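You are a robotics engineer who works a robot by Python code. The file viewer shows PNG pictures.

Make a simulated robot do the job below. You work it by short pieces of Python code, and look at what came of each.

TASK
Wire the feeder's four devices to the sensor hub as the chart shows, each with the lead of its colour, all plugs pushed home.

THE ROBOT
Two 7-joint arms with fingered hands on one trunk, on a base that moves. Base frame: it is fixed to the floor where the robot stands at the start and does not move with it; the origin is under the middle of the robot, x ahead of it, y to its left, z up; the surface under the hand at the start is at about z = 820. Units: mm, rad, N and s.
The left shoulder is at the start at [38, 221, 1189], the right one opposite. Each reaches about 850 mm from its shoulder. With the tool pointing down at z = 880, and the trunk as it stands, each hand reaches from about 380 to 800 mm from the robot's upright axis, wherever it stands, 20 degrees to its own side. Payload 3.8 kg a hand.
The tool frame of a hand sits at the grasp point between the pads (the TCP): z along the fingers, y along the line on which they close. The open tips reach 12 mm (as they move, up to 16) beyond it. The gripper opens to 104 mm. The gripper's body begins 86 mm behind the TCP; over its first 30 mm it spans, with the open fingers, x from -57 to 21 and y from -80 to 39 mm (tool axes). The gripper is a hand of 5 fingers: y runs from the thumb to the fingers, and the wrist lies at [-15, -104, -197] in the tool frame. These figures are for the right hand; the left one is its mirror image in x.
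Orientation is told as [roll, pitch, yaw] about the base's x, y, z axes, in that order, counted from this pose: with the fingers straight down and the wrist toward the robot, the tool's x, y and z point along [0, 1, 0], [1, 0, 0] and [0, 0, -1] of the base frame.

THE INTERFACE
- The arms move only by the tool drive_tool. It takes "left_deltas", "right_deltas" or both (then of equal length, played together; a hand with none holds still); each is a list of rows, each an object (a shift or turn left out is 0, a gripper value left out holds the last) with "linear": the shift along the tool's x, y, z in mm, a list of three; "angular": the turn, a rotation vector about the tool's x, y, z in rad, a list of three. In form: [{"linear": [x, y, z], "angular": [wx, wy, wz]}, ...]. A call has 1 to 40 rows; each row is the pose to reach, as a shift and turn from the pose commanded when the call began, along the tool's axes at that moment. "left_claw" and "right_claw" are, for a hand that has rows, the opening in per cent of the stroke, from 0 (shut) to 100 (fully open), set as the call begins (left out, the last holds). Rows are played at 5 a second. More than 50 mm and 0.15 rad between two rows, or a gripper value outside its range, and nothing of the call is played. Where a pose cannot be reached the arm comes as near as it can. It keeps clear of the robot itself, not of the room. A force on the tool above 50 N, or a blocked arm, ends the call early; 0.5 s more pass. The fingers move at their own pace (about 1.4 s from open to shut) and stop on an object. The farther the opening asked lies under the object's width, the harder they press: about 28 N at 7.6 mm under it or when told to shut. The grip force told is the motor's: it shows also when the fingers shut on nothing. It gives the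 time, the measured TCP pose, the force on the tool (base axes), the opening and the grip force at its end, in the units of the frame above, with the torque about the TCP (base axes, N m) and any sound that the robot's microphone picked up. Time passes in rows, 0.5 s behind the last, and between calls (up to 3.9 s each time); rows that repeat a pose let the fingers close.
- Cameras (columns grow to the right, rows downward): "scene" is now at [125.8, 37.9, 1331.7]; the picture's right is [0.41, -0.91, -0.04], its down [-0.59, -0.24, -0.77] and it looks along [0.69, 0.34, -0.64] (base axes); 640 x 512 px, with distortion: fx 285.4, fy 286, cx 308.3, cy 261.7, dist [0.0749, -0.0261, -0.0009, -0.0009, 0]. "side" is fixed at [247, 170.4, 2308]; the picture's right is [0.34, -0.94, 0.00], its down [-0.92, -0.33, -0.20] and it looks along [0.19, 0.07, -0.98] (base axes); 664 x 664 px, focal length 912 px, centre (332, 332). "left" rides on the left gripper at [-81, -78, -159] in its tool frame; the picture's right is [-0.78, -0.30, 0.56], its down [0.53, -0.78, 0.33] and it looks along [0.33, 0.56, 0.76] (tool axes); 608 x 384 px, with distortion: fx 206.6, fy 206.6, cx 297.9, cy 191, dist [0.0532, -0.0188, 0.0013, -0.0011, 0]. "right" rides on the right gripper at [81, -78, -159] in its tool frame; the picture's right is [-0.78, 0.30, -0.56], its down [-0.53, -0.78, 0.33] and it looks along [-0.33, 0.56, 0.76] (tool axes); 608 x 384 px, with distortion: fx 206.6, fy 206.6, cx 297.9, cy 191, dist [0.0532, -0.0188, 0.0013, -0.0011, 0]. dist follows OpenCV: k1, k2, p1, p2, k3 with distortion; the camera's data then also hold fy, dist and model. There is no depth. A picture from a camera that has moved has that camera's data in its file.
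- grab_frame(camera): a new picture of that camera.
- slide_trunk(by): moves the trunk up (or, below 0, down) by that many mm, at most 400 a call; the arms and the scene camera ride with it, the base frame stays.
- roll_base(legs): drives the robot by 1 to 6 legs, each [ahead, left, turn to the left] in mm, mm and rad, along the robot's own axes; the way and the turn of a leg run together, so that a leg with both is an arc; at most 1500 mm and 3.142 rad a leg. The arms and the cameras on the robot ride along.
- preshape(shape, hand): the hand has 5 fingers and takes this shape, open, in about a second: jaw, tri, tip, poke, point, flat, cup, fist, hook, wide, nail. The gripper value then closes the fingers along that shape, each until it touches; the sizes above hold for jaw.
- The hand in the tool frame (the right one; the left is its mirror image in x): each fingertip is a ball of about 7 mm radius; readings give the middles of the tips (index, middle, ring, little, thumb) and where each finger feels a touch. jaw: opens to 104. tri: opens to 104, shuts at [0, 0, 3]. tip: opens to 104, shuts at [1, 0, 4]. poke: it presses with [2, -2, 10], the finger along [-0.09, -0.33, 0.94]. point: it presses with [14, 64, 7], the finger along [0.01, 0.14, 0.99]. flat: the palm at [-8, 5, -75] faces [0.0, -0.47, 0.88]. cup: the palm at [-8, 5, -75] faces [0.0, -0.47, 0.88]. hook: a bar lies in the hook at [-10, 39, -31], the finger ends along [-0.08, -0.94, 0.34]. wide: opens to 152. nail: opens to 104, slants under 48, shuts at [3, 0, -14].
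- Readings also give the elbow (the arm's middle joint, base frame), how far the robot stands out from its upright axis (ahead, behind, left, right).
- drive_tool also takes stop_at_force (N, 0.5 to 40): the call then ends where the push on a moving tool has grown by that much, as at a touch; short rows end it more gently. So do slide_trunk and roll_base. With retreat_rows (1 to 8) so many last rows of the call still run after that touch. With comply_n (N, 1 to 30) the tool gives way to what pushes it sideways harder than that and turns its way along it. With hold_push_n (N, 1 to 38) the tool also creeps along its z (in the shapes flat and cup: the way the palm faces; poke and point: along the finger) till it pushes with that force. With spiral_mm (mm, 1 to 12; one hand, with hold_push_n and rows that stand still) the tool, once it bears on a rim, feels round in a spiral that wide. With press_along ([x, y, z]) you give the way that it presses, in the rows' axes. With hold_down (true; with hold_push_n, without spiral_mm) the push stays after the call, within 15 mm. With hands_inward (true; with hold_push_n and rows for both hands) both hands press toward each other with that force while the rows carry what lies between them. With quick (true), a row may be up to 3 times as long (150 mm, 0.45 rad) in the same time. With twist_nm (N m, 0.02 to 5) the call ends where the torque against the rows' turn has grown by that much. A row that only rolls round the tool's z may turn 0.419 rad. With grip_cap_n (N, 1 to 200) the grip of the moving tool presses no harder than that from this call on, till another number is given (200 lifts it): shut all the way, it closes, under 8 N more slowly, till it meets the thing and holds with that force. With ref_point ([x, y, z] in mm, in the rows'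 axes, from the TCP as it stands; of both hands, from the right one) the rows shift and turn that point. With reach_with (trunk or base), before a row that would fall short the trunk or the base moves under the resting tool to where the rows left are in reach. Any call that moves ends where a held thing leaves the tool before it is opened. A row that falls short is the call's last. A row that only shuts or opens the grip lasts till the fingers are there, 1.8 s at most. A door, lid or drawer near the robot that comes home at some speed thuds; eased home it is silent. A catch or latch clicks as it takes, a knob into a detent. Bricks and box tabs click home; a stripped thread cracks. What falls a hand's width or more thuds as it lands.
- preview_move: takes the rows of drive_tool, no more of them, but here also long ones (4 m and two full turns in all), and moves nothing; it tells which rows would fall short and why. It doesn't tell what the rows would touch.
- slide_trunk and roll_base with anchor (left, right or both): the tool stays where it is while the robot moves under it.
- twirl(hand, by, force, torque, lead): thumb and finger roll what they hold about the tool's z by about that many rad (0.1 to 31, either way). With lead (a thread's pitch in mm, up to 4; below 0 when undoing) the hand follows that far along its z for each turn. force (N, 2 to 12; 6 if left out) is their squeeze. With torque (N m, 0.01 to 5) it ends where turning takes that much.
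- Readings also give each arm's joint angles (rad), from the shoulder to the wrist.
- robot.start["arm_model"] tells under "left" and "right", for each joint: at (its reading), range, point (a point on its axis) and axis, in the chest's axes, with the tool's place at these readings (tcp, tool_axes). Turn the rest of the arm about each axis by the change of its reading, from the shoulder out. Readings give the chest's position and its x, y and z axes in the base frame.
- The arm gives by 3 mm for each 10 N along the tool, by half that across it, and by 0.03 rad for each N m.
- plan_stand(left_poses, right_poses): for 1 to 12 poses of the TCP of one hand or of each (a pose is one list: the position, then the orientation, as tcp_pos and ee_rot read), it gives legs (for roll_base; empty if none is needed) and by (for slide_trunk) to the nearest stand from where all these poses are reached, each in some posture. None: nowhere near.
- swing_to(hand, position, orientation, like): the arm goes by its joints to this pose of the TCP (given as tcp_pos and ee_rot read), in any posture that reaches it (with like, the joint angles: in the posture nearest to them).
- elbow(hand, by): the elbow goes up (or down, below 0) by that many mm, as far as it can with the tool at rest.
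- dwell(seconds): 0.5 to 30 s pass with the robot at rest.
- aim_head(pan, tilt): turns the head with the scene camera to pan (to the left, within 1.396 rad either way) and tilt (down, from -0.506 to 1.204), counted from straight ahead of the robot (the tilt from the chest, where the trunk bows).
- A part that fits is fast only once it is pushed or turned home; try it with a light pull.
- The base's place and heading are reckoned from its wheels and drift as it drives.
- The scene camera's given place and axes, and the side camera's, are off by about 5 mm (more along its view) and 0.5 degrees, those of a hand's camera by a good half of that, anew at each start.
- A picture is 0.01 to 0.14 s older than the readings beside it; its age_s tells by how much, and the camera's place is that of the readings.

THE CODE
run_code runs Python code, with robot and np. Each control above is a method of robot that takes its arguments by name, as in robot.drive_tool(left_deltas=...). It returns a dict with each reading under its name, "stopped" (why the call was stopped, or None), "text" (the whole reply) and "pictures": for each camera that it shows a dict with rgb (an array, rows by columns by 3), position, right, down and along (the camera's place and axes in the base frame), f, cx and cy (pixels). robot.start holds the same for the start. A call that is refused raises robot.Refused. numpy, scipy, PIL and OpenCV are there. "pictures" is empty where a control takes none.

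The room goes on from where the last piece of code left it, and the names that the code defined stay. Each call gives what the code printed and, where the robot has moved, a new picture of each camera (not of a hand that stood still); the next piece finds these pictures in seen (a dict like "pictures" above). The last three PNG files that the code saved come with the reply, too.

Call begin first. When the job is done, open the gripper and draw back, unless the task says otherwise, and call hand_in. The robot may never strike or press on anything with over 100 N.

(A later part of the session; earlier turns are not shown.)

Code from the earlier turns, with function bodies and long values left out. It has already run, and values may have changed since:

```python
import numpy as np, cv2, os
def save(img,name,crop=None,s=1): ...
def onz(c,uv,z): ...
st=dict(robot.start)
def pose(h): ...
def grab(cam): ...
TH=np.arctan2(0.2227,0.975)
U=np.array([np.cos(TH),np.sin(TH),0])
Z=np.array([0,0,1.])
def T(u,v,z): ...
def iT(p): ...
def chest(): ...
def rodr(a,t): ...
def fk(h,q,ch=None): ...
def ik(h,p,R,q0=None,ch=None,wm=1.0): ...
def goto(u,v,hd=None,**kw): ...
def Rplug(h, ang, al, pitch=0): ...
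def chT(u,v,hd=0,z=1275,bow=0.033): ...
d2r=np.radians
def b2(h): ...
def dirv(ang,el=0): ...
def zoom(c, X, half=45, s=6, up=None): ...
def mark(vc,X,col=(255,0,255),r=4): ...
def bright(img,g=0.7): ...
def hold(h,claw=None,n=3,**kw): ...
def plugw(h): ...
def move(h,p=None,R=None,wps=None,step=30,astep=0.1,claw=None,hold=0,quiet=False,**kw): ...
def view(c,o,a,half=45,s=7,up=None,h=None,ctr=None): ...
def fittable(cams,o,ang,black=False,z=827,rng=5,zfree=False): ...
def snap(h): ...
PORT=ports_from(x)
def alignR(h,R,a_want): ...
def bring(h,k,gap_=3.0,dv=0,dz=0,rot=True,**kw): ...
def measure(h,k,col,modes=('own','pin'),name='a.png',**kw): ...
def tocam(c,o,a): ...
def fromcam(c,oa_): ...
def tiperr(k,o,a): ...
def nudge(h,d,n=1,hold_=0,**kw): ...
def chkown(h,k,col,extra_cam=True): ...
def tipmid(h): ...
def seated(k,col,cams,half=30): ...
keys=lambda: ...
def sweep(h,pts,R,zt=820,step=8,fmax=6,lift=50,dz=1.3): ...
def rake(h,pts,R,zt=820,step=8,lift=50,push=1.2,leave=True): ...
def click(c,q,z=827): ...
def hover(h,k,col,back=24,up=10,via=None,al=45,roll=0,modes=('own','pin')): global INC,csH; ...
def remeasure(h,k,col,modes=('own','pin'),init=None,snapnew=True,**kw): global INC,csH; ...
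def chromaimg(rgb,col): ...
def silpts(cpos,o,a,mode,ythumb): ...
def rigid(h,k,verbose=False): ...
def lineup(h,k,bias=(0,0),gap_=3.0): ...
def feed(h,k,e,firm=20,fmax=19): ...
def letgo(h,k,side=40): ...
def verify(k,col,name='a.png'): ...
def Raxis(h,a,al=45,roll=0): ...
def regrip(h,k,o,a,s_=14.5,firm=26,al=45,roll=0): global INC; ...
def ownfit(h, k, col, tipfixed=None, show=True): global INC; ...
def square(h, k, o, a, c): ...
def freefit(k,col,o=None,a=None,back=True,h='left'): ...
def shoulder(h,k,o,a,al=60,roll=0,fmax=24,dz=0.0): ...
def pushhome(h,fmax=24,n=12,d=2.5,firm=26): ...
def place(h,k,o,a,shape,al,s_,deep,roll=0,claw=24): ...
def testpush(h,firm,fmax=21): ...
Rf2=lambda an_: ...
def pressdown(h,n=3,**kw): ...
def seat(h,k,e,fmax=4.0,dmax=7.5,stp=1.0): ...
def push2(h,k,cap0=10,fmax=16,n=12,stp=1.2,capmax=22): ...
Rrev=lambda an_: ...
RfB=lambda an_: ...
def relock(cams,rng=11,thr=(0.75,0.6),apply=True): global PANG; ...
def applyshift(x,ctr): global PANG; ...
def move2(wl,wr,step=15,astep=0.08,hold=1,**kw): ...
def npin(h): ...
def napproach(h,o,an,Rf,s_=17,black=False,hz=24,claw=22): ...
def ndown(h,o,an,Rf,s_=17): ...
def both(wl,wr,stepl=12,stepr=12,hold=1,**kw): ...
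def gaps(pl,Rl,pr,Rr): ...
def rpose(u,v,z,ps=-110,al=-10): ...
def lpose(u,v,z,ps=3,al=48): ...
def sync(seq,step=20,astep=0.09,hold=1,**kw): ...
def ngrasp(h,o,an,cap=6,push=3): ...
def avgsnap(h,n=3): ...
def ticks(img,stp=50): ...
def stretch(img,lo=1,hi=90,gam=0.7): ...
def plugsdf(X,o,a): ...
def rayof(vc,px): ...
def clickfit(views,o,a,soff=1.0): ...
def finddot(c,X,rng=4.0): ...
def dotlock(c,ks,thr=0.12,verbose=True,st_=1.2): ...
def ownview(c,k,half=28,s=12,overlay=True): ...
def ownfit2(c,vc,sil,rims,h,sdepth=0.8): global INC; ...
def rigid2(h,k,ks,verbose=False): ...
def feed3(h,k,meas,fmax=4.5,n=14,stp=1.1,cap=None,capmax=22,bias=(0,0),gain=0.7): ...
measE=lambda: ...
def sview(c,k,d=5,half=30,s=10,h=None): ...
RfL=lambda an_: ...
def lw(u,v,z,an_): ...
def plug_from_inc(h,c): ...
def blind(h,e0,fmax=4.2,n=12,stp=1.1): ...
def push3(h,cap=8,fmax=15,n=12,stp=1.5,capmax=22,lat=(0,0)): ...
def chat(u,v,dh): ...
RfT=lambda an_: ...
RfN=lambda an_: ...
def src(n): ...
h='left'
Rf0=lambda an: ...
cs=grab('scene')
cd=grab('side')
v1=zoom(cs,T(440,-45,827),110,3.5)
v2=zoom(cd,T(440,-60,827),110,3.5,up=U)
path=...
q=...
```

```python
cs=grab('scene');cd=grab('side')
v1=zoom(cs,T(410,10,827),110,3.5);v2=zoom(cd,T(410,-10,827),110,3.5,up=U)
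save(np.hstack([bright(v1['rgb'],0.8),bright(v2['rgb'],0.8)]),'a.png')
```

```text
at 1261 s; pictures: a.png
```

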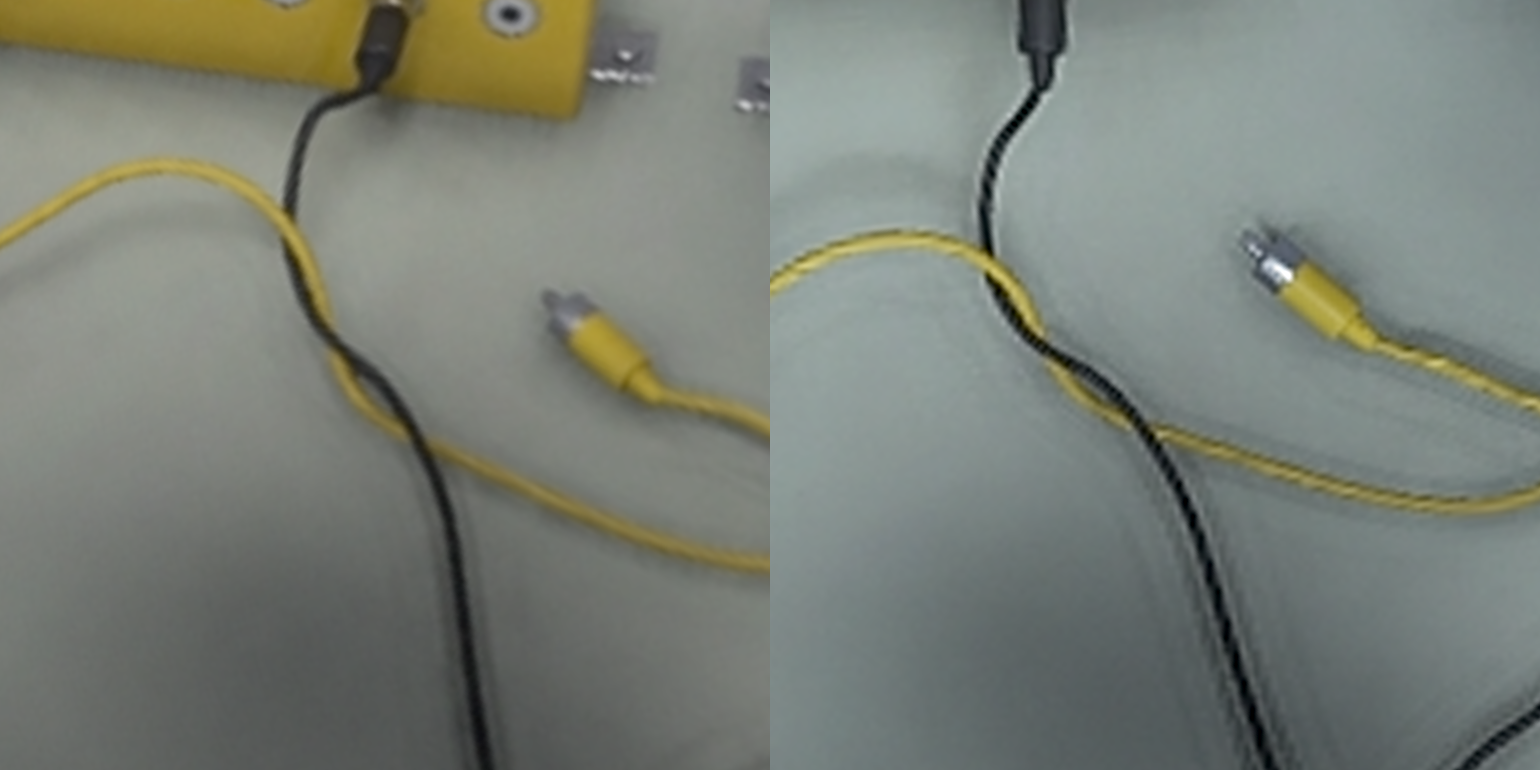

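```python
r=move(h,*lpose(388,335,842,8,0),step=6,hold=1)
r=move(h,*lpose(388,335,825,8,0),step=2,stop_at_force=2.5)
r=hold(h,22,8)
r=move(h,wps=[lpose(388,335,855,8,0)],step=3,hold=3)
```

```text
L t1262 p [390.  334.  826.9] F [-0.2  0.8  0.3] open 8.4 g 10.9 elb [  76.  487. 1101.] q [ 1.66  2.2  -1.69  2.08  2.18 -1.16 -1.4 ]
STOPPED: stopped in row 9 (left hand): the force on the tool changed by as much as was asked; the commanded pose now lies on the row's line, as far along as the tool got
L t1264 p [392.4 335.7 812.3] F [-0.5  0.7  1. ] open 8.3 g 11.3 elb [  76.  487. 1101.] q [ 1.66  2.19 -1.73  2.06  2.18 -1.13 -1.43]
L t1270 p [390.4 335.4 840.2] F [-0.3 -0.1 -0.6] open 22.9 g 0.1 elb [  71.  488. 1102.] q [ 1.66  2.21 -1.65  2.08  2.2  -1.19 -1.39]
at 1270 s; pictures: scene, left, side
```

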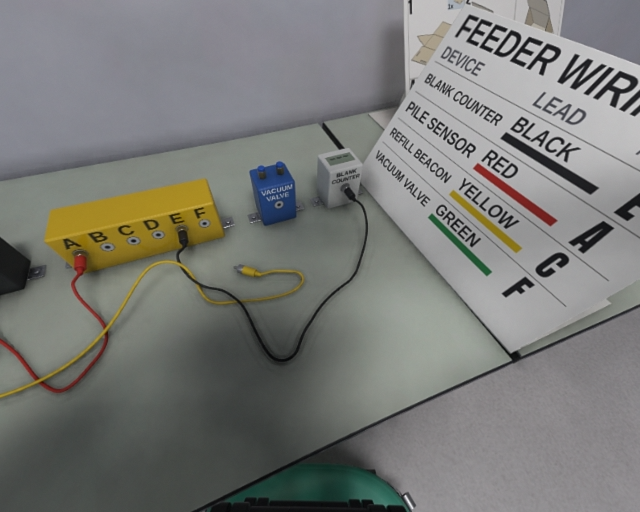

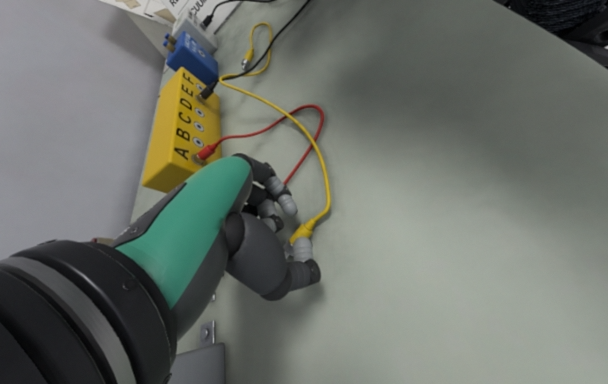

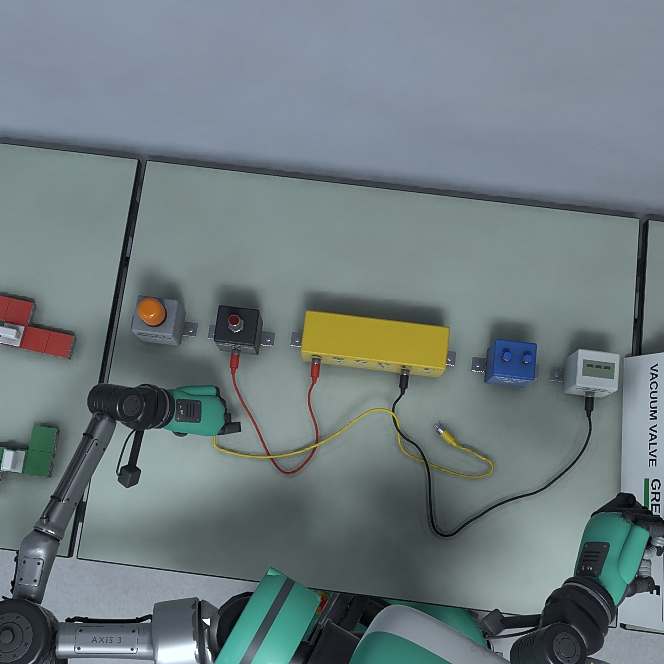

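```python
r=move(h,wps=[lpose(388,335,930,8,0),lpose(440,250,1040,25,10)],step=20,astep=0.08,hold=1)
print(st['right_joint angles'], iT(st['right_elbow']), st['stands out'])
tests=[(430,-40,827,55,48),(420,-40,900,55,48),(470,113,890,1,48),(515,113,865,1,48),(385,335,827,5,48),(470,443,890,1,48),(510,443,865,1,48)]
for bu,bv,zc,bow in [(-120,130,1275,0.033),(-150,130,1275,0.033),(-120,160,1275,0.033),(-120,130,1200,0.1),(-150,150,1200,0.1)]:
    ch=chT(bu,bv,0,zc,bow);print(bu,bv,zc)
    for w in tests:
        p,R=lpose(*w);best=None
        for q0 in ([1.0,1.2,-1.1,1.9,0.5,-0.4,0],[0.5,0.6,-0.6,1.6,0.8,-0.6,-0.3]):
            q,e1,e2,m=ik(h,p,R,np.array(q0),ch,wm=0.1)
            if best is None or (e1<1 and m>best[3]):best=(q,e1,e2,m)
        q,e1,e2,m=best;print('   ',w,q.round(2),round(e1,1),round(m,2),iT(fk(h,q,ch)[2][3]).round())
```

```text
L t1273 p [ 445.8  251.9 1026.5] F [-0.4  0.5  0.5] open 22.9 g 0.0 elb [ 111.  490. 1119.] q [ 1.64  2.07 -1.    2.24  2.11 -1.23 -0.6 ]
[2.595, 0.616, -1.346, 2.087, 1.37, -2.023, 0.396] [  73.96 -410.89 1274.5 ] [440.0, 384.0, 556.0, 426.0]
-120 130 1275
    (430, -40, 827, 55, 48) [ 0.91 -0.4  -1.57  0.58 -0.14 -1.06  0.68] 28.9 0.0 [  97.  210. 1109.]
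    (420, -40, 900, 55, 48) [ 1.02 -0.4  -1.57  0.71 -0.01 -1.23  0.59] 8.0 0.0 [ 115.  210. 1133.]
    (470, 113, 890, 1, 48) [ 0.91  0.42 -1.29  1.32  0.76 -0.39 -0.83] 0.0 0.82 [ 119.  443. 1102.]
    (515, 113, 865, 1, 48) [ 1.05  0.27 -1.49  0.97  1.28 -0.21 -1.21] 0.0 0.67 [ 148.  401. 1125.]
    (385, 335, 827, 5, 48) [ 0.45  0.94 -1.    1.59  1.47 -0.2  -1.66] 0.0 0.92 [  -7.  573. 1105.]
    (470, 443, 890, 1, 48) [ 1.19  1.   -1.72  1.2  -0.22  0.46  0.39] 0.0 0.84 [  65.  581. 1197.]
    (510, 443, 865, 1, 48) [ 1.08  0.79 -1.55  0.85 -0.33  0.6   0.4 ] 0.0 0.82 [  97.  537. 1161.]
-150 130 1275
    (430, -40, 827, 55, 48) [ 0.95 -0.4  -1.57  0.52 -0.11 -0.98  0.66] 40.2 0.0 [  73.  210. 1117.]
    (420, -40, 900, 55, 48) [ 1.06 -0.4  -1.57  0.64  0.02 -1.15  0.58] 17.5 0.0 [  90.  210. 1140.]
    (470, 113, 890, 1, 48) [ 1.01  0.35 -1.38  1.15  0.98 -0.32 -0.97] 0.0 0.75 [ 108.  425. 1120.]
    (515, 113, 865, 1, 48) [ 0.95  0.11 -1.1   0.7   1.46 -0.36 -1.76] 0.0 0.51 [ 111.  356. 1106.]
    (385, 335, 827, 5, 48) [ 0.53  0.87 -1.01  1.47  1.62 -0.24 -1.81] 0.0 1.04 [ -18.  558. 1099.]
    (470, 443, 890, 1, 48) [ 1.22  0.89 -1.75  1.02 -0.18  0.53  0.38] 0.0 0.81 [  60.  559. 1192.]
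    (510, 443, 865, 1, 48) [ 1.22  0.58 -1.93  0.53  0.1   0.73  0.25] 0.0 0.49 [ 105.  489. 1167.]
-120 160 1275
    (430, -40, 827, 55, 48) [ 0.91 -0.4  -1.57  0.62 -0.14 -1.07  0.68] 45.5 0.0 [  97.  240. 1109.]
    (420, -40, 900, 55, 48) [ 1.02 -0.4  -1.57  0.74 -0.02 -1.23  0.6 ] 25.2 0.0 [ 115.  240. 1133.]
    (470, 113, 890, 1, 48) [ 0.91  0.33 -1.29  1.26  0.69 -0.41 -0.78] 0.0 0.74 [ 125.  450. 1099.]
    (515, 113, 865, 1, 48) [ 1.03  0.18 -1.44  0.9   1.18 -0.24 -1.16] 0.0 0.58 [ 148.  405. 1119.]
    (385, 335, 827, 5, 48) [ 0.48  0.89 -1.04  1.61  1.1  -0.2  -1.3 ] 0.0 0.9 [   1.  593. 1098.]
    (470, 443, 890, 1, 48) [ 0.89  0.97 -1.25  1.27  2.34 -0.46 -2.37] 0.0 0.52 [  48.  606. 1157.]
    (510, 443, 865, 1, 48) [ 1.21  0.77 -1.81  0.94 -0.06  0.5   0.29] 0.0 0.76 [ 108.  565. 1179.]
-120 130 1200
    (430, -40, 827, 55, 48) [ 1.09 -0.4  -1.57  0.74 -0.01 -1.27  0.59] 4.4 0.0 [ 134.  210. 1055.]
    (420, -40, 900, 55, 48) [ 1.19 -0.34 -1.52  0.97  0.07 -1.45  0.52] 0.0 0.07 [ 156.  227. 1076.]
    (470, 113, 890, 1, 48) [ 1.07  0.53 -1.29  1.59  0.72 -0.56 -0.66] 0.0 0.93 [ 143.  475. 1052.]
    (515, 113, 865, 1, 48) [ 1.12  0.42 -1.33  1.32  0.91 -0.44 -0.87] 0.0 0.82 [ 159.  445. 1056.]
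    (385, 335, 827, 5, 48) [ 0.81  1.18 -1.28  1.88  0.92 -0.18 -0.88] 0.0 0.63 [  14.  611. 1099.]
    (470, 443, 890, 1, 48) [ 1.24  1.19 -1.51  1.48 -0.71  0.47  0.86] 0.0 1.03 [  43.  611. 1141.]
    (510, 443, 865, 1, 48) [ 1.28  1.02 -1.58  1.23 -0.54  0.51  0.7 ] 0.0 0.98 [  83.  585. 1128.]
-150 150 1200
    (430, -40, 827, 55, 48) [ 1.12 -0.4  -1.57  0.69  0.02 -1.18  0.59] 24.8 0.0 [ 109.  230. 1062.]
    (420, -40, 900, 55, 48) [ 1.26 -0.4  -1.57  0.81  0.16 -1.33  0.53] 10.7 0.0 [ 125.  230. 1095.]
    (470, 113, 890, 1, 48) [ 1.14  0.42 -1.33  1.41  0.8  -0.52 -0.72] 0.0 0.82 [ 132.  465. 1061.]
    (515, 113, 865, 1, 48) [ 1.19  0.29 -1.39  1.1   1.08 -0.39 -1.  ] 0.0 0.7 [ 147.  428. 1069.]
    (385, 335, 827, 5, 48) [ 0.88  1.08 -1.31  1.79  0.97 -0.22 -0.91] 0.0 0.73 [  10.  614. 1086.]
    (470, 443, 890, 1, 48) [ 0.85  0.99 -0.89  1.38  1.93 -0.65 -2.01] 0.0 0.93 [  24.  603. 1078.]
    (510, 443, 865, 1, 48) [ 1.29  0.9  -1.57  1.1  -0.57  0.54  0.73] 0.0 0.99 [  80.  581. 1121.]
at 1273 s; pictures: scene, left, side
```

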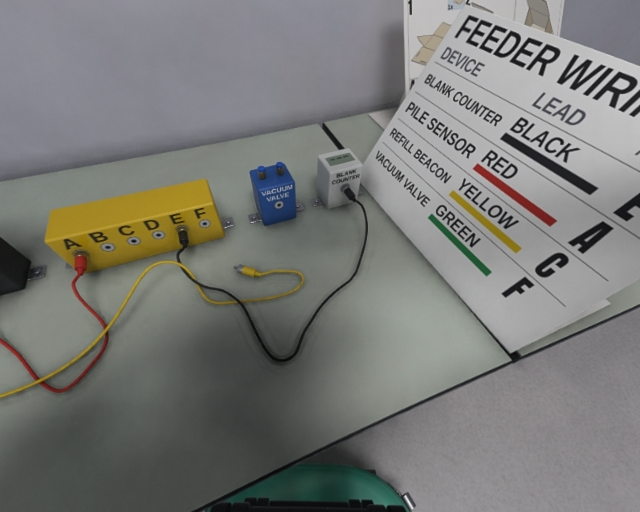

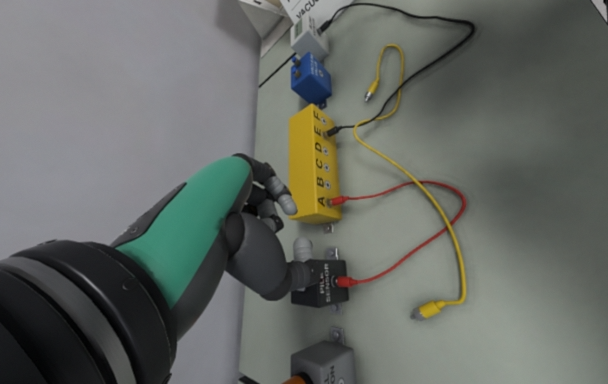

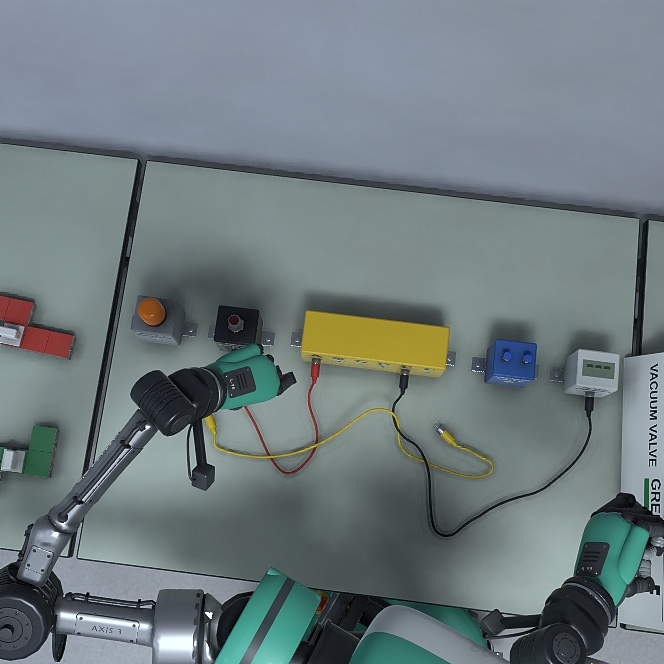

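```python
def chmove(u,v,dh=None,dz=0):
    cp_,cR_=chest();x,y,h0=st['robot x, y, heading'];Rz=rodr(Z,0 if dh is None else TH+dh-h0)
    return T(u,v,dz)+Rz@(cp_-np.array([x,y,0])),Rz@cR_
def tryik(ch,tests,h='left',q0=None,posef=None):
    q=np.array(st[h+'_joint angles']) if q0 is None else np.array(q0)
    for w in tests:
        p,R=(posef or lpose)(*w);q,e1,e2,m=ik(h,p,R,q,ch,wm=0.1);print('   ',w,q.round(2),round(e1,1),round(m,2),iT(fk(h,q,ch)[2][3]).round())
tests=[(420,-40,900,55,48),(430,-40,827,55,48),(470,113,890,1,48),(515,113,865,1,48)]
for a in [(-130,16,None),(-160,16,None),(-130,-20,0),(-160,-20,0)]:
    print(a);tryik(chmove(*a),tests,q0=[1.2,0.6,-1.2,1.6,0.5,-1,0.4])
```

```text
(-130, 16, None)
    (420, -40, 900, 55, 48) [ 1.94  0.58 -1.87  2.03  0.67 -1.75  0.92] 0.0 0.26 [ 303.  235. 1115.]
    (430, -40, 827, 55, 48) [ 1.76  0.56 -1.9   1.94  0.5  -1.69  0.96] 0.0 0.32 [ 305.  228. 1069.]
    (470, 113, 890, 1, 48) [ 1.36  1.6  -1.34  2.2   1.07 -0.44 -0.61] 0.0 0.32 [ 137.  465. 1083.]
    (515, 113, 865, 1, 48) [ 1.2   1.47 -1.21  2.    1.16 -0.4  -0.76] 0.0 0.51 [ 165.  449. 1062.]
(-160, 16, None)
    (420, -40, 900, 55, 48) [ 1.87  0.6  -1.8   1.94  0.61 -1.71  0.82] 0.0 0.3 [ 274.  241. 1099.]
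    (430, -40, 827, 55, 48) [ 1.7   0.58 -1.83  1.85  0.45 -1.64  0.86] 0.0 0.37 [ 273.  235. 1055.]
    (470, 113, 890, 1, 48) [ 1.53  1.53 -1.49  2.08  1.18 -0.44 -0.72] 0.0 0.43 [ 125.  456. 1077.]
    (515, 113, 865, 1, 48) [ 1.37  1.4  -1.36  1.88  1.29 -0.4  -0.9 ] 0.0 0.63 [ 153.  437. 1059.]
(-130, -20, 0)
    (420, -40, 900, 55, 48) [ 1.5   0.24 -1.45  1.8   0.29 -1.73  0.47] 0.0 0.27 [ 219.  243. 1006.]
    (430, -40, 827, 55, 48) [ 1.37  0.23 -1.5   1.7   0.16 -1.62  0.51] 0.0 0.39 [206. 241. 969.]
    (470, 113, 890, 1, 48) [ 1.56  1.06 -1.48  1.9   1.31 -0.51 -0.92] 0.0 0.61 [ 106.  441. 1050.]
    (515, 113, 865, 1, 48) [ 1.39  0.91 -1.3   1.69  1.38 -0.55 -1.14] 0.0 0.83 [ 128.  416. 1014.]
(-160, -20, 0)
    (420, -40, 900, 55, 48) [ 1.47  0.22 -1.39  1.69  0.26 -1.66  0.39] 0.0 0.34 [ 188.  237. 1000.]
    (430, -40, 827, 55, 48) [ 1.33  0.2  -1.43  1.59  0.12 -1.55  0.43] 0.0 0.46 [174. 232. 961.]
    (470, 113, 890, 1, 48) [ 1.46  0.97 -1.33  1.77  1.37 -0.57 -1.06] 0.0 0.74 [  91.  426. 1031.]
    (515, 113, 865, 1, 48) [ 1.35  0.82 -1.21  1.54  1.44 -0.6  -1.27] 0.0 0.97 [ 114.  396. 1001.]
at 1273 s; pictures: none, as the robot has not moved
```

```python
hd0=st['robot x, y, heading'][2]
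goto(-160,16,hd0)
r=move(h,wps=[lpose(440,110,960,10,40)],step=25,astep=0.09,hold=3)
c0=avgsnap('left',2)
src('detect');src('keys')
x=relock([c0],rng=16,apply=False)
im=c0['rgb'].copy();vc=dict(c0);vc['rgb']=im
for k in PORT: mark(vc,PORT[k],r=2)
save(im,'a.png',s=2)
```

```text
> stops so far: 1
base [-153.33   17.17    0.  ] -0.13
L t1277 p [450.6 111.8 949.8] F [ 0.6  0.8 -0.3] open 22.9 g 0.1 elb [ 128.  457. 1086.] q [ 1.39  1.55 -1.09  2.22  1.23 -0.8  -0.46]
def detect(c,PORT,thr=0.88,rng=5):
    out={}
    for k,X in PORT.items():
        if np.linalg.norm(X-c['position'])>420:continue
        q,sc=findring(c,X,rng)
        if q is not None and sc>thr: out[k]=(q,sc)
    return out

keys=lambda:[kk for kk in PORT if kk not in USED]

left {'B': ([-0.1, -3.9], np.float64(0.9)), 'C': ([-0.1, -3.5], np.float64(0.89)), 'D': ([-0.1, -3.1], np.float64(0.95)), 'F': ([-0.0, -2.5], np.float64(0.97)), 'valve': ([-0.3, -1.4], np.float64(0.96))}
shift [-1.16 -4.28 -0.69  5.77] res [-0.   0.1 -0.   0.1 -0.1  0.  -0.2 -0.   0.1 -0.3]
at 1277 s; pictures: scene, right, left, side, a.png
```

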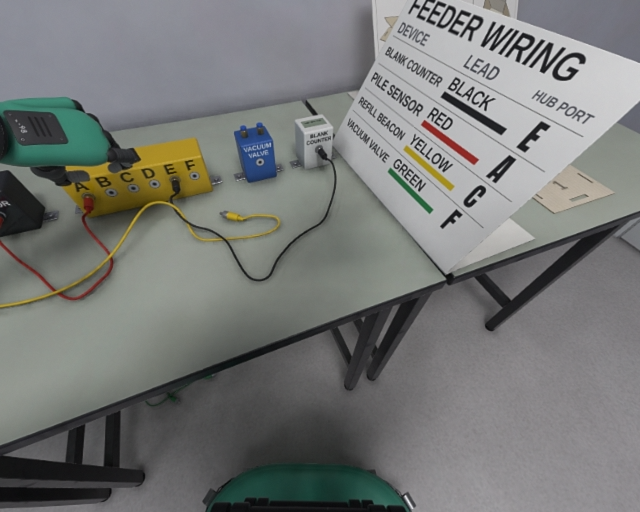

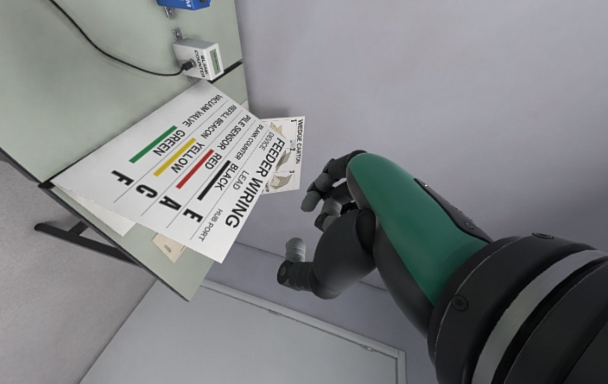

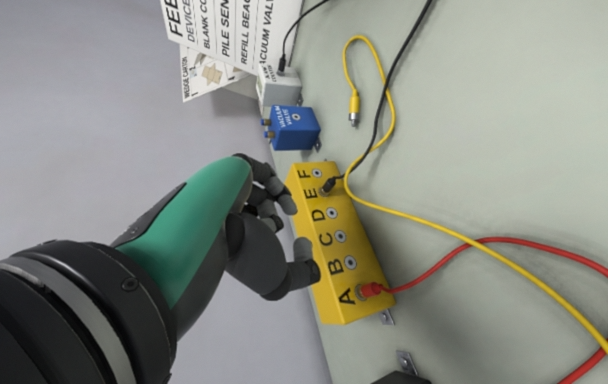

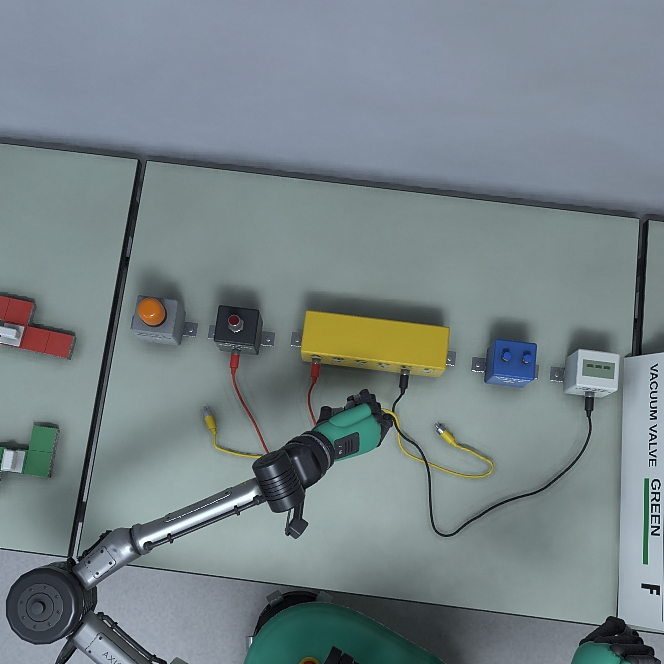

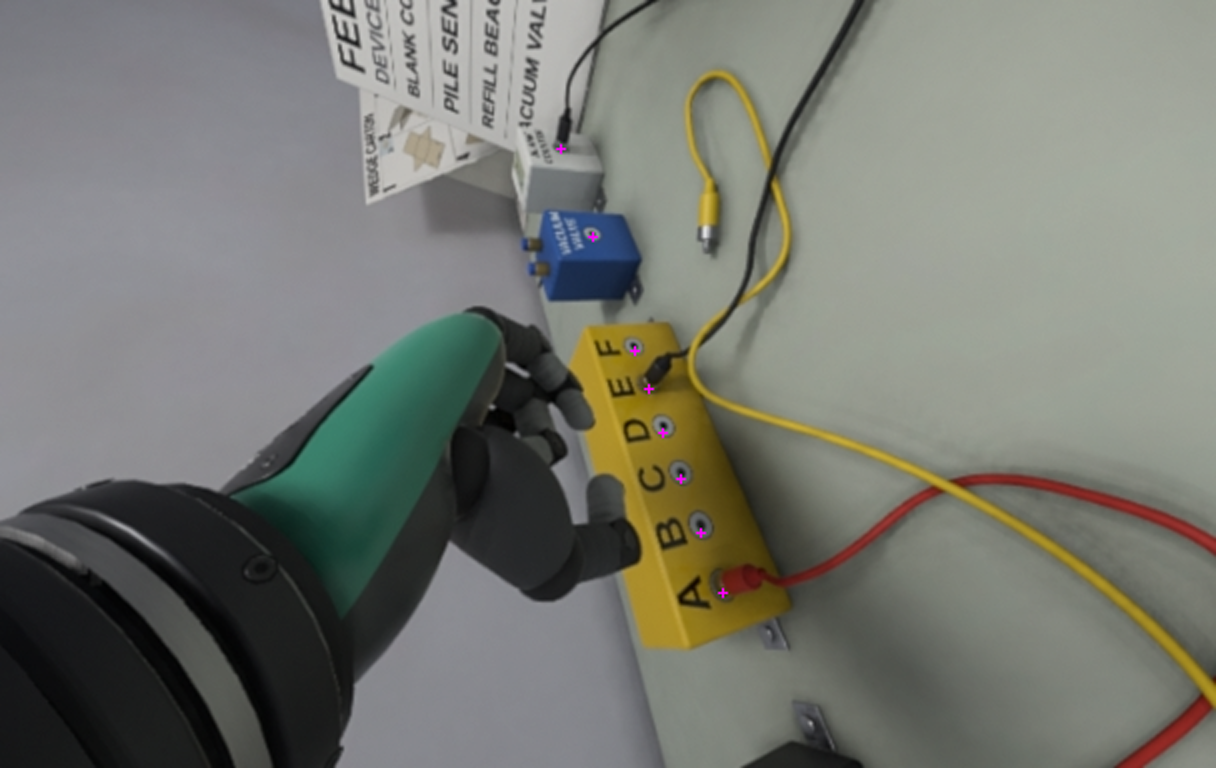

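```python
r=move(h,wps=[lpose(420,-30,950,35,48),lpose(420,-55,895,52,48)],step=20,astep=0.08,hold=3)
c1=avgsnap('left',2)
x=relock([c0,c1],rng=10,apply=True)
o=onz(c0,(708/2,232/2+2),827);print(iT(o))
an=d2r(55)
o,an=fittable([c0,c1],o,an,False,rng=8)
save(np.hstack([view(c_,o,dirv(an),45,6,h='left' if c_ is c1 else None)['rgb'] for c_ in (c0,c1)]),'a.png')
```

```text
L t1280 p [426.2 -45.1 890.3] F [-0.4  0.4 -0.9] open 22.9 g 0.1 elb [265. 243. 997.] q [ 1.42  0.58 -1.34  1.94  0.28 -1.82  0.5 ]
left {'B': ([-0.1, -3.9], np.float64(0.9)), 'C': ([-0.1, -3.5], np.float64(0.89)), 'D': ([-0.1, -3.1], np.float64(0.95)), 'F': ([-0.0, -2.5], np.float64(0.97)), 'valve': ([-0.3, -1.4], np.float64(0.96))}
left {'B': ([0.3, -1.4], np.float64(0.8)), 'F': ([0.1, -2.7], np.float64(0.96)), 'valve': ([-0.6, -4.0], np.float64(0.96))}
shift [-1.   -4.45 -0.5   7.93] res [-0.2  0.  -0.2 -0.  -0.2 -0.1 -0.3 -0.1 -0.1 -0.2  0.1 -0.1  0.1  0.1  0.5  0.5]
[449.11 -33.37 827.  ]
fit [451.2 -33.3 827. ] ang 48.6 score 0.82 shift [ 0.76  1.15 -2.22]
at 1280 s; pictures: scene, left, side, a.png
```

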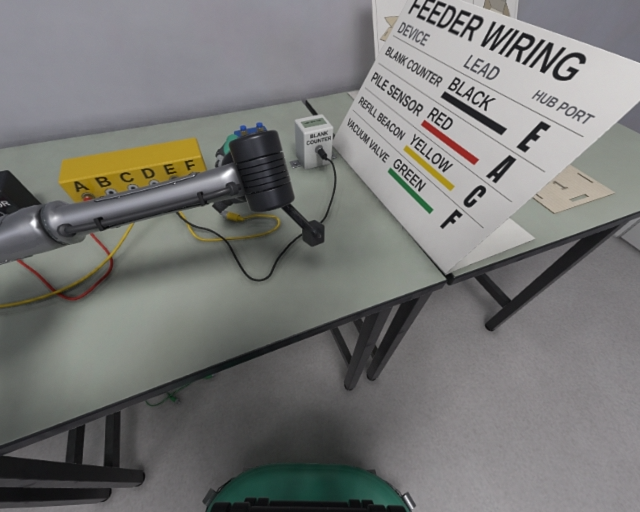

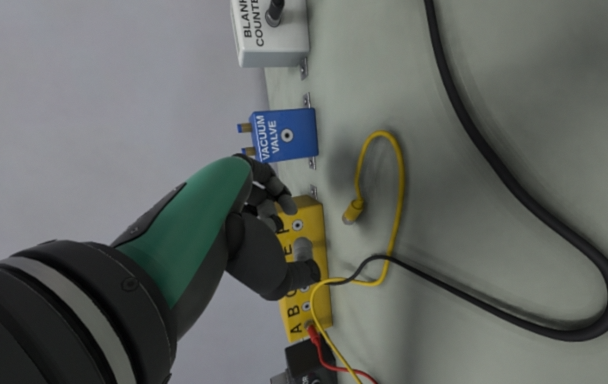

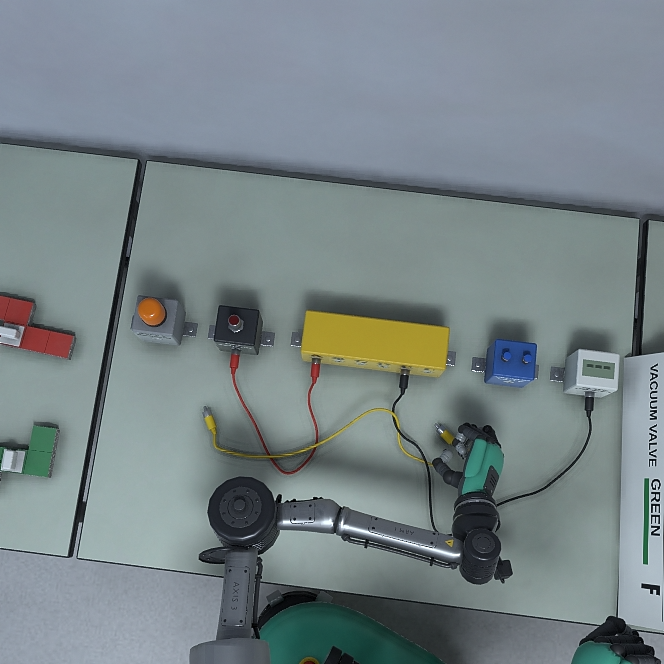

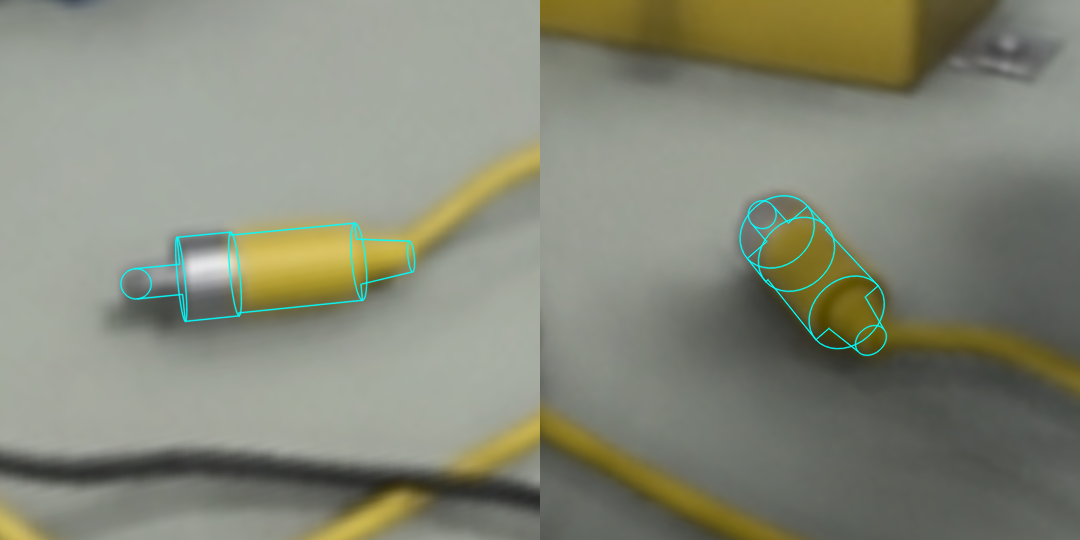

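```python
Rf48=lambda an:Rplug('left',an,d2r(48))
an0=an;o0=o.copy()
o,an,c=napproach(h,o,an,Rf48,s_=20)
o=(o+o0)/2;an=(an+2*an0)/3
c=ndown(h,o,an,Rf48,20)
v1=view(c,o,dirv(an),45,6,h='left')['rgb']
save(v1,'a.png')
```

```text
fit [453. -31. 827.] ang 53.6 score 0.82 shift [2.8  1.48 1.72]
STOPPED: stopped in row 9 (left hand): the force on the tool changed by as much as was asked; the commanded pose now lies on the row's line, as far along as the tool got
L t1286 p [445.9 -36.5 821. ] F [-0.2 -0.1  1.2] open 23.3 g 0.1 elb [254. 251. 978.] q [ 1.33  0.61 -1.42  1.86  0.18 -1.65  0.56]
 touch [None, None, None, None, [-7.4, -15.2, -8.5]] tips [array([453. , -57.4, 829.1]), array([422.8, -32.9, 829.9])] want [439.3 -47.5 827. ]
at 1285 s; pictures: scene, left, side, a.png
```

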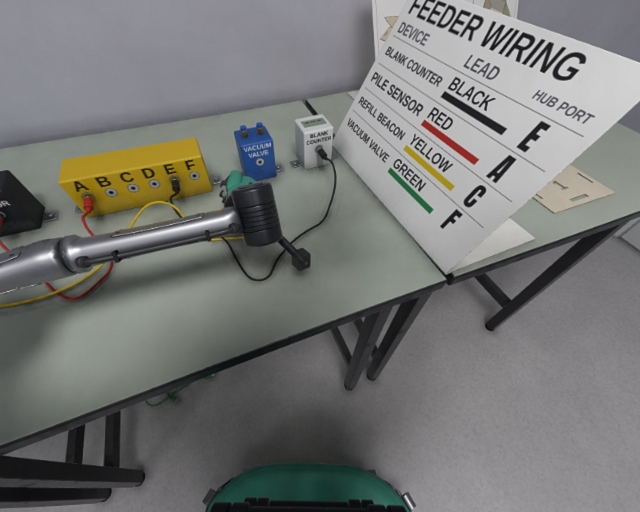

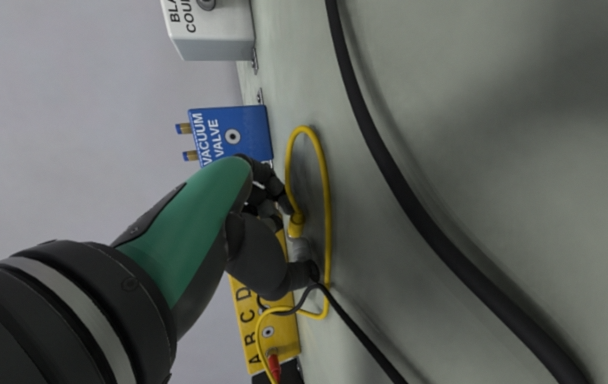

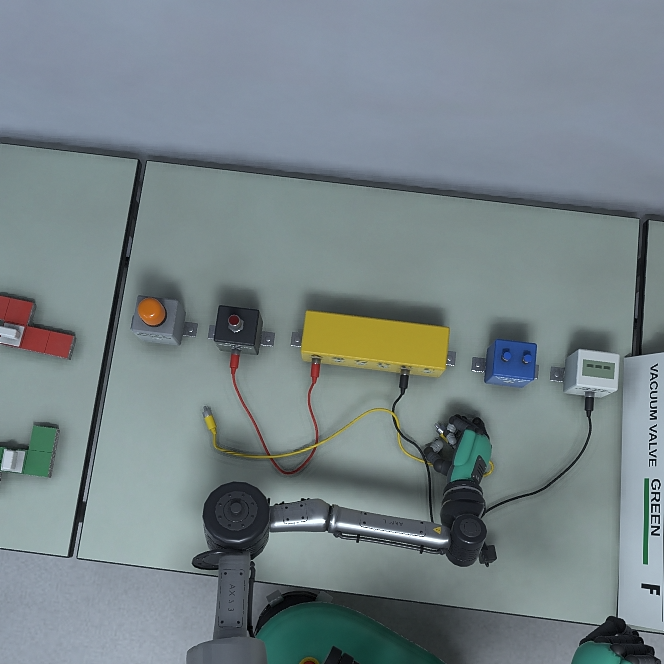

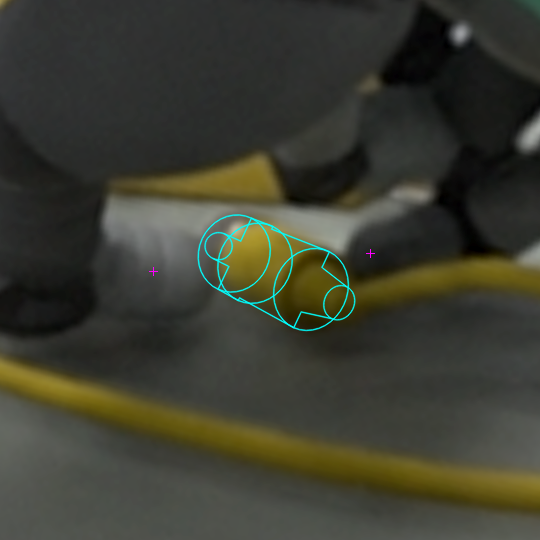

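```python
ngrasp(h,o,an,cap=8)
p,R=pose(h);r=move(h,p+Z*30,R,step=4,hold=2,claw=0,grip_cap_n=11)
c=avgsnap(h,2);o_,a_=plugw(h)
vv=view(c,o_,a_,32,10,h='left')
vr=zoom(c,o_-a_*15,32,10)
save(np.hstack([vv['rgb'],bright(vr['rgb'],0.7)]),'a.png');print(st['left_touch'],st['left_fingertips'])
```

```text
grasp s=20.1 open 10.7 g 7.8 [[-2.1, 5.9, -10.5], None, None, None, [-2.0, -8.4, -12.7]] [[-2.6, 12.5, -13.8], [-3.1, -12.7, -16.1]] [array([448. , -53.4, 828.4]), array([427.2, -39. , 829.6])]
L t1290 p [446.7 -36.9 849.5] F [-0.6  0.4 -0.2] open 10.2 g 4.7 elb [258. 254. 988.] q [ 1.36  0.62 -1.38  1.89  0.22 -1.69  0.51]
[[-1.8, 5.9, -11.8], None, None, None, [-2.5, -7.4, -13.4]] [[-4.4, 11.5, -14.4], [8.8, -2.8, -57.0], [24.7, -4.3, -63.6], [36.6, -5.1, -69.3], [-1.3, -13.9, -14.8]]
at 1290 s; pictures: scene, left, side, a.png
```

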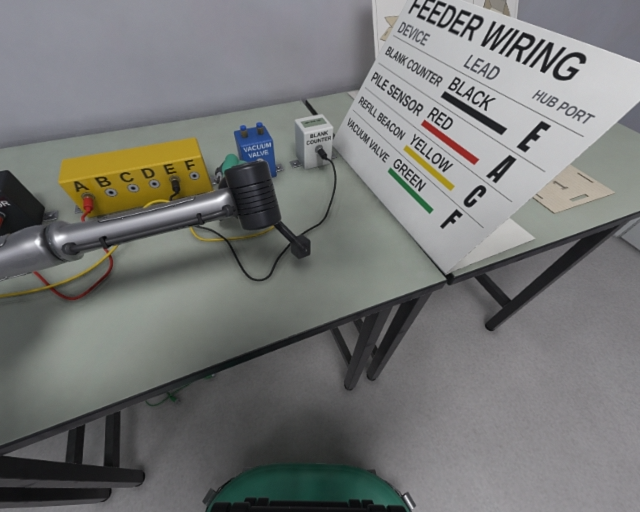

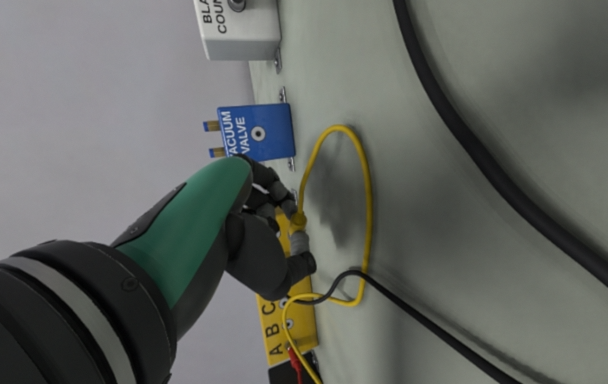

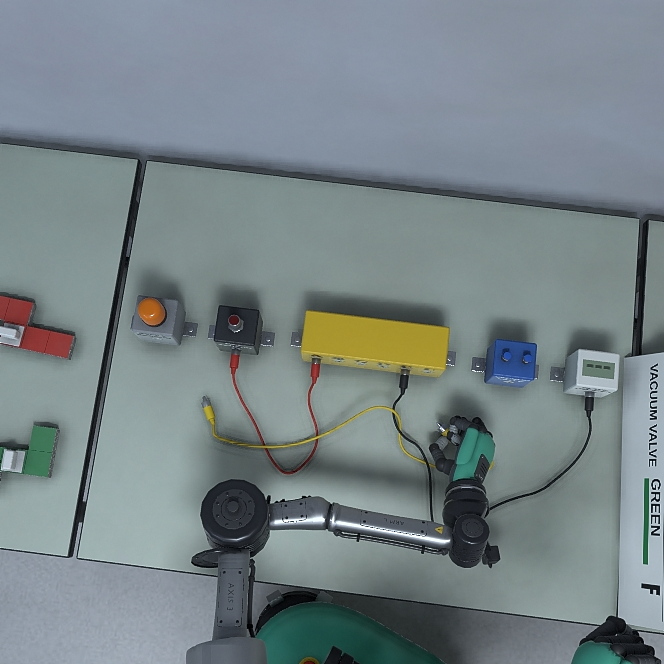

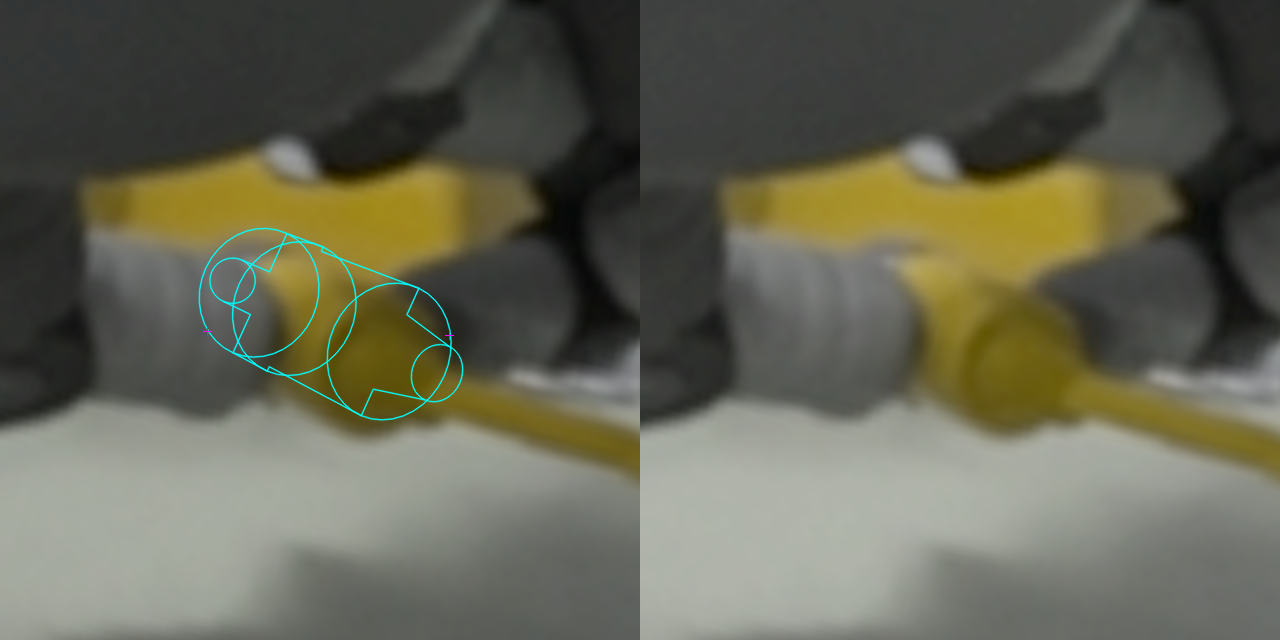

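```python
r=hold(h,0,4,grip_cap_n=12);b2(h);print(r['text'])
```

```text
L t1291 p [446.7 -36.8 849.3] F [ 0.2 -0.3  0.2] open 10.2 g 5.3 elb [258. 254. 988.] q [ 1.36  0.62 -1.38  1.89  0.22 -1.69  0.51]
clock: 1291.1
left_tcp_pos: [443.7, 63.6, 849.3]
left_ee_rot: [0.838, 0.001, -0.465]
left_wrist_force: [0.3, -0.2, 0.2]
left_mean force: [0.18, -0.19, 0.0]
left_moment: [0.02, 0.03, 0.01]
left_opening: 10.2
left_gripper_force: 5.3
left_shape: nail
left_fingertips: [[-4.4, 11.5, -14.4], [8.8, -2.8, -57.0], [24.7, -4.3, -63.6], [36.6, -5.1, -69.3], [-1.3, -13.9, -14.8]]
left_touch: [[-1.7, 6.0, -12.4], -, -, -, [-2.7, -8.1, -14.4]]
left_joint angles: [1.365, 0.62, -1.377, 1.894, 0.222, -1.693, 0.513]
left_elbow: [194.9, 305.4, 988.0]
right_tcp_pos: [221.9, -204.5, 1237.6]
right_ee_rot: [-0.968, 0.002, 0.365]
right_wrist_force: [0.3, 0.2, 0.5]
right_mean force: [-0.19, -0.17, -0.02]
right_moment: [0.01, -0.01, 0.0]
right_opening: 27.0
right_gripper_force: 0.1
right_shape: nail
right_fingertips: [[2.7, 20.8, -12.8], [-8.3, -4.0, -48.0], [-25.3, -6.9, -55.7], [-36.5, -7.5, -61.7], [2.7, -22.1, -15.3]]
right_joint angles: [2.595, 0.616, -1.346, 2.087, 1.37, -2.023, 0.396]
right_elbow: [31.7, -412.0, 1274.8]
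left joints allow a turn about the tool's z of: [2.967, -0.698]
trunk travel left (down, up): [-170.0, 287.0]
robot x, y, heading: [-153.2, -17.4, -0.13]
stands out: [628.0, 367.0, 433.0, 426.0]
chest position: [-125.1, -23.0, 1094.6]
chest axes: [[0.9679, -0.1323, -0.2137], [0.1354, 0.9908, 0.0], [0.2117, -0.0289, 0.9769]]
head pan, tilt: [0.002, 0.698]
stops so far: 1
at 1291 s; pictures: scene, side
```

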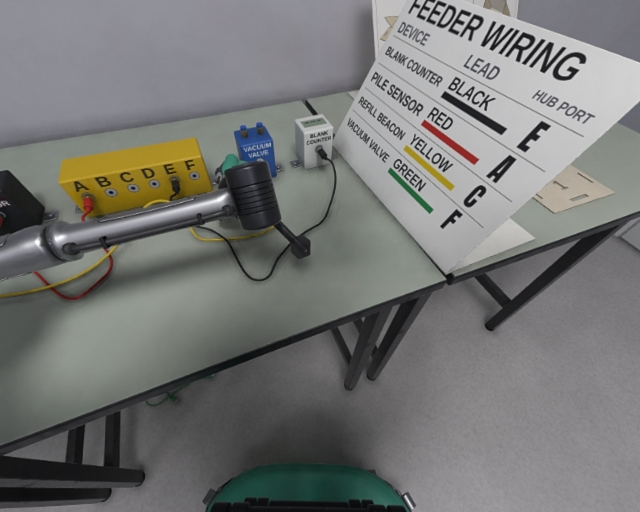

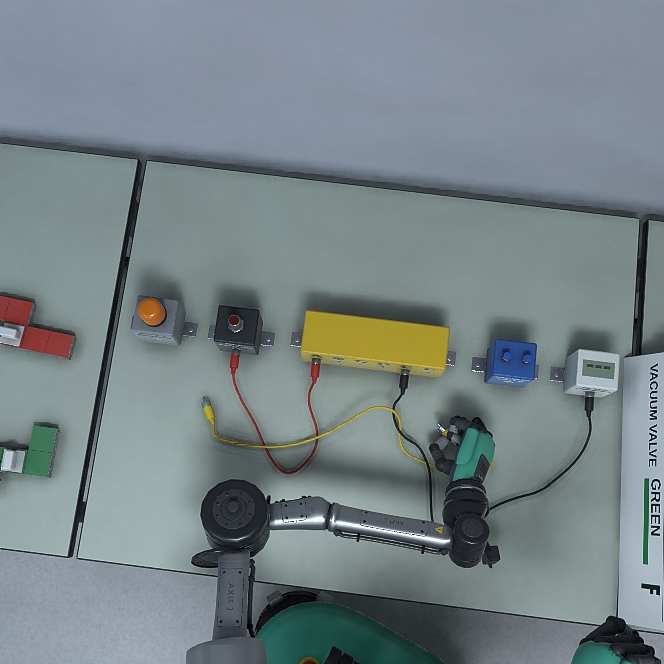

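```python
p,R=pose(h)
r=move(h,p-Z*20,R,step=5,quiet=True)
r=move(h,p-Z*33,R,step=1.2,stop_at_force=2.0)
r=hold(h,17,5);b2(h)
c=snap(h);o_,a_=plugw(h)
v1=view(c,o_,a_,32,8,h='left')['rgb']
p,R=pose(h);o_=o_.copy();o_[2]=827
ngrasp(h,o_,an,cap=12,push=3)
c=snap(h);o_,a_=plugw(h)
save(np.hstack([v1,view(c,o_,a_,32,8,h='left')['rgb']]),'a.png');b2(h)
```

```text
STOPPED: stopped in row 11 (left hand): the force on the tool changed by as much as was asked; the commanded pose now lies on the row's line, as far along as the tool got
L t1295 p [448.2 -36.3 820.8] F [1.  0.2 1.4] open 9.2 g 5.3 elb [255. 253. 976.] q [ 1.32  0.61 -1.4   1.86  0.17 -1.65  0.55]
L t1297 p [447.7 -36.3 820.7] F [0.1 0.6 1.1] open 16.5 g 0.0 elb [255. 252. 973.] q [ 1.32  0.61 -1.4   1.86  0.17 -1.65  0.55]
grasp s=20.1 open 9.5 g 11.7 [[-2.8, 5.9, -10.1], None, None, None, [-0.4, -7.8, -10.0]] [[-4.1, 10.9, -14.2], [-2.8, -12.4, -14.9]] [array([448.1, -53.8, 827.6]), array([430.3, -38.7, 828.9])]
L t1299 p [448.1 -36.6 821.1] F [0.9 0.3 3.7] open 9.5 g 11.7 elb [255. 252. 973.] q [ 1.32  0.61 -1.4   1.86  0.17 -1.65  0.55]
at 1299 s; pictures: scene, left, side, a.png
```

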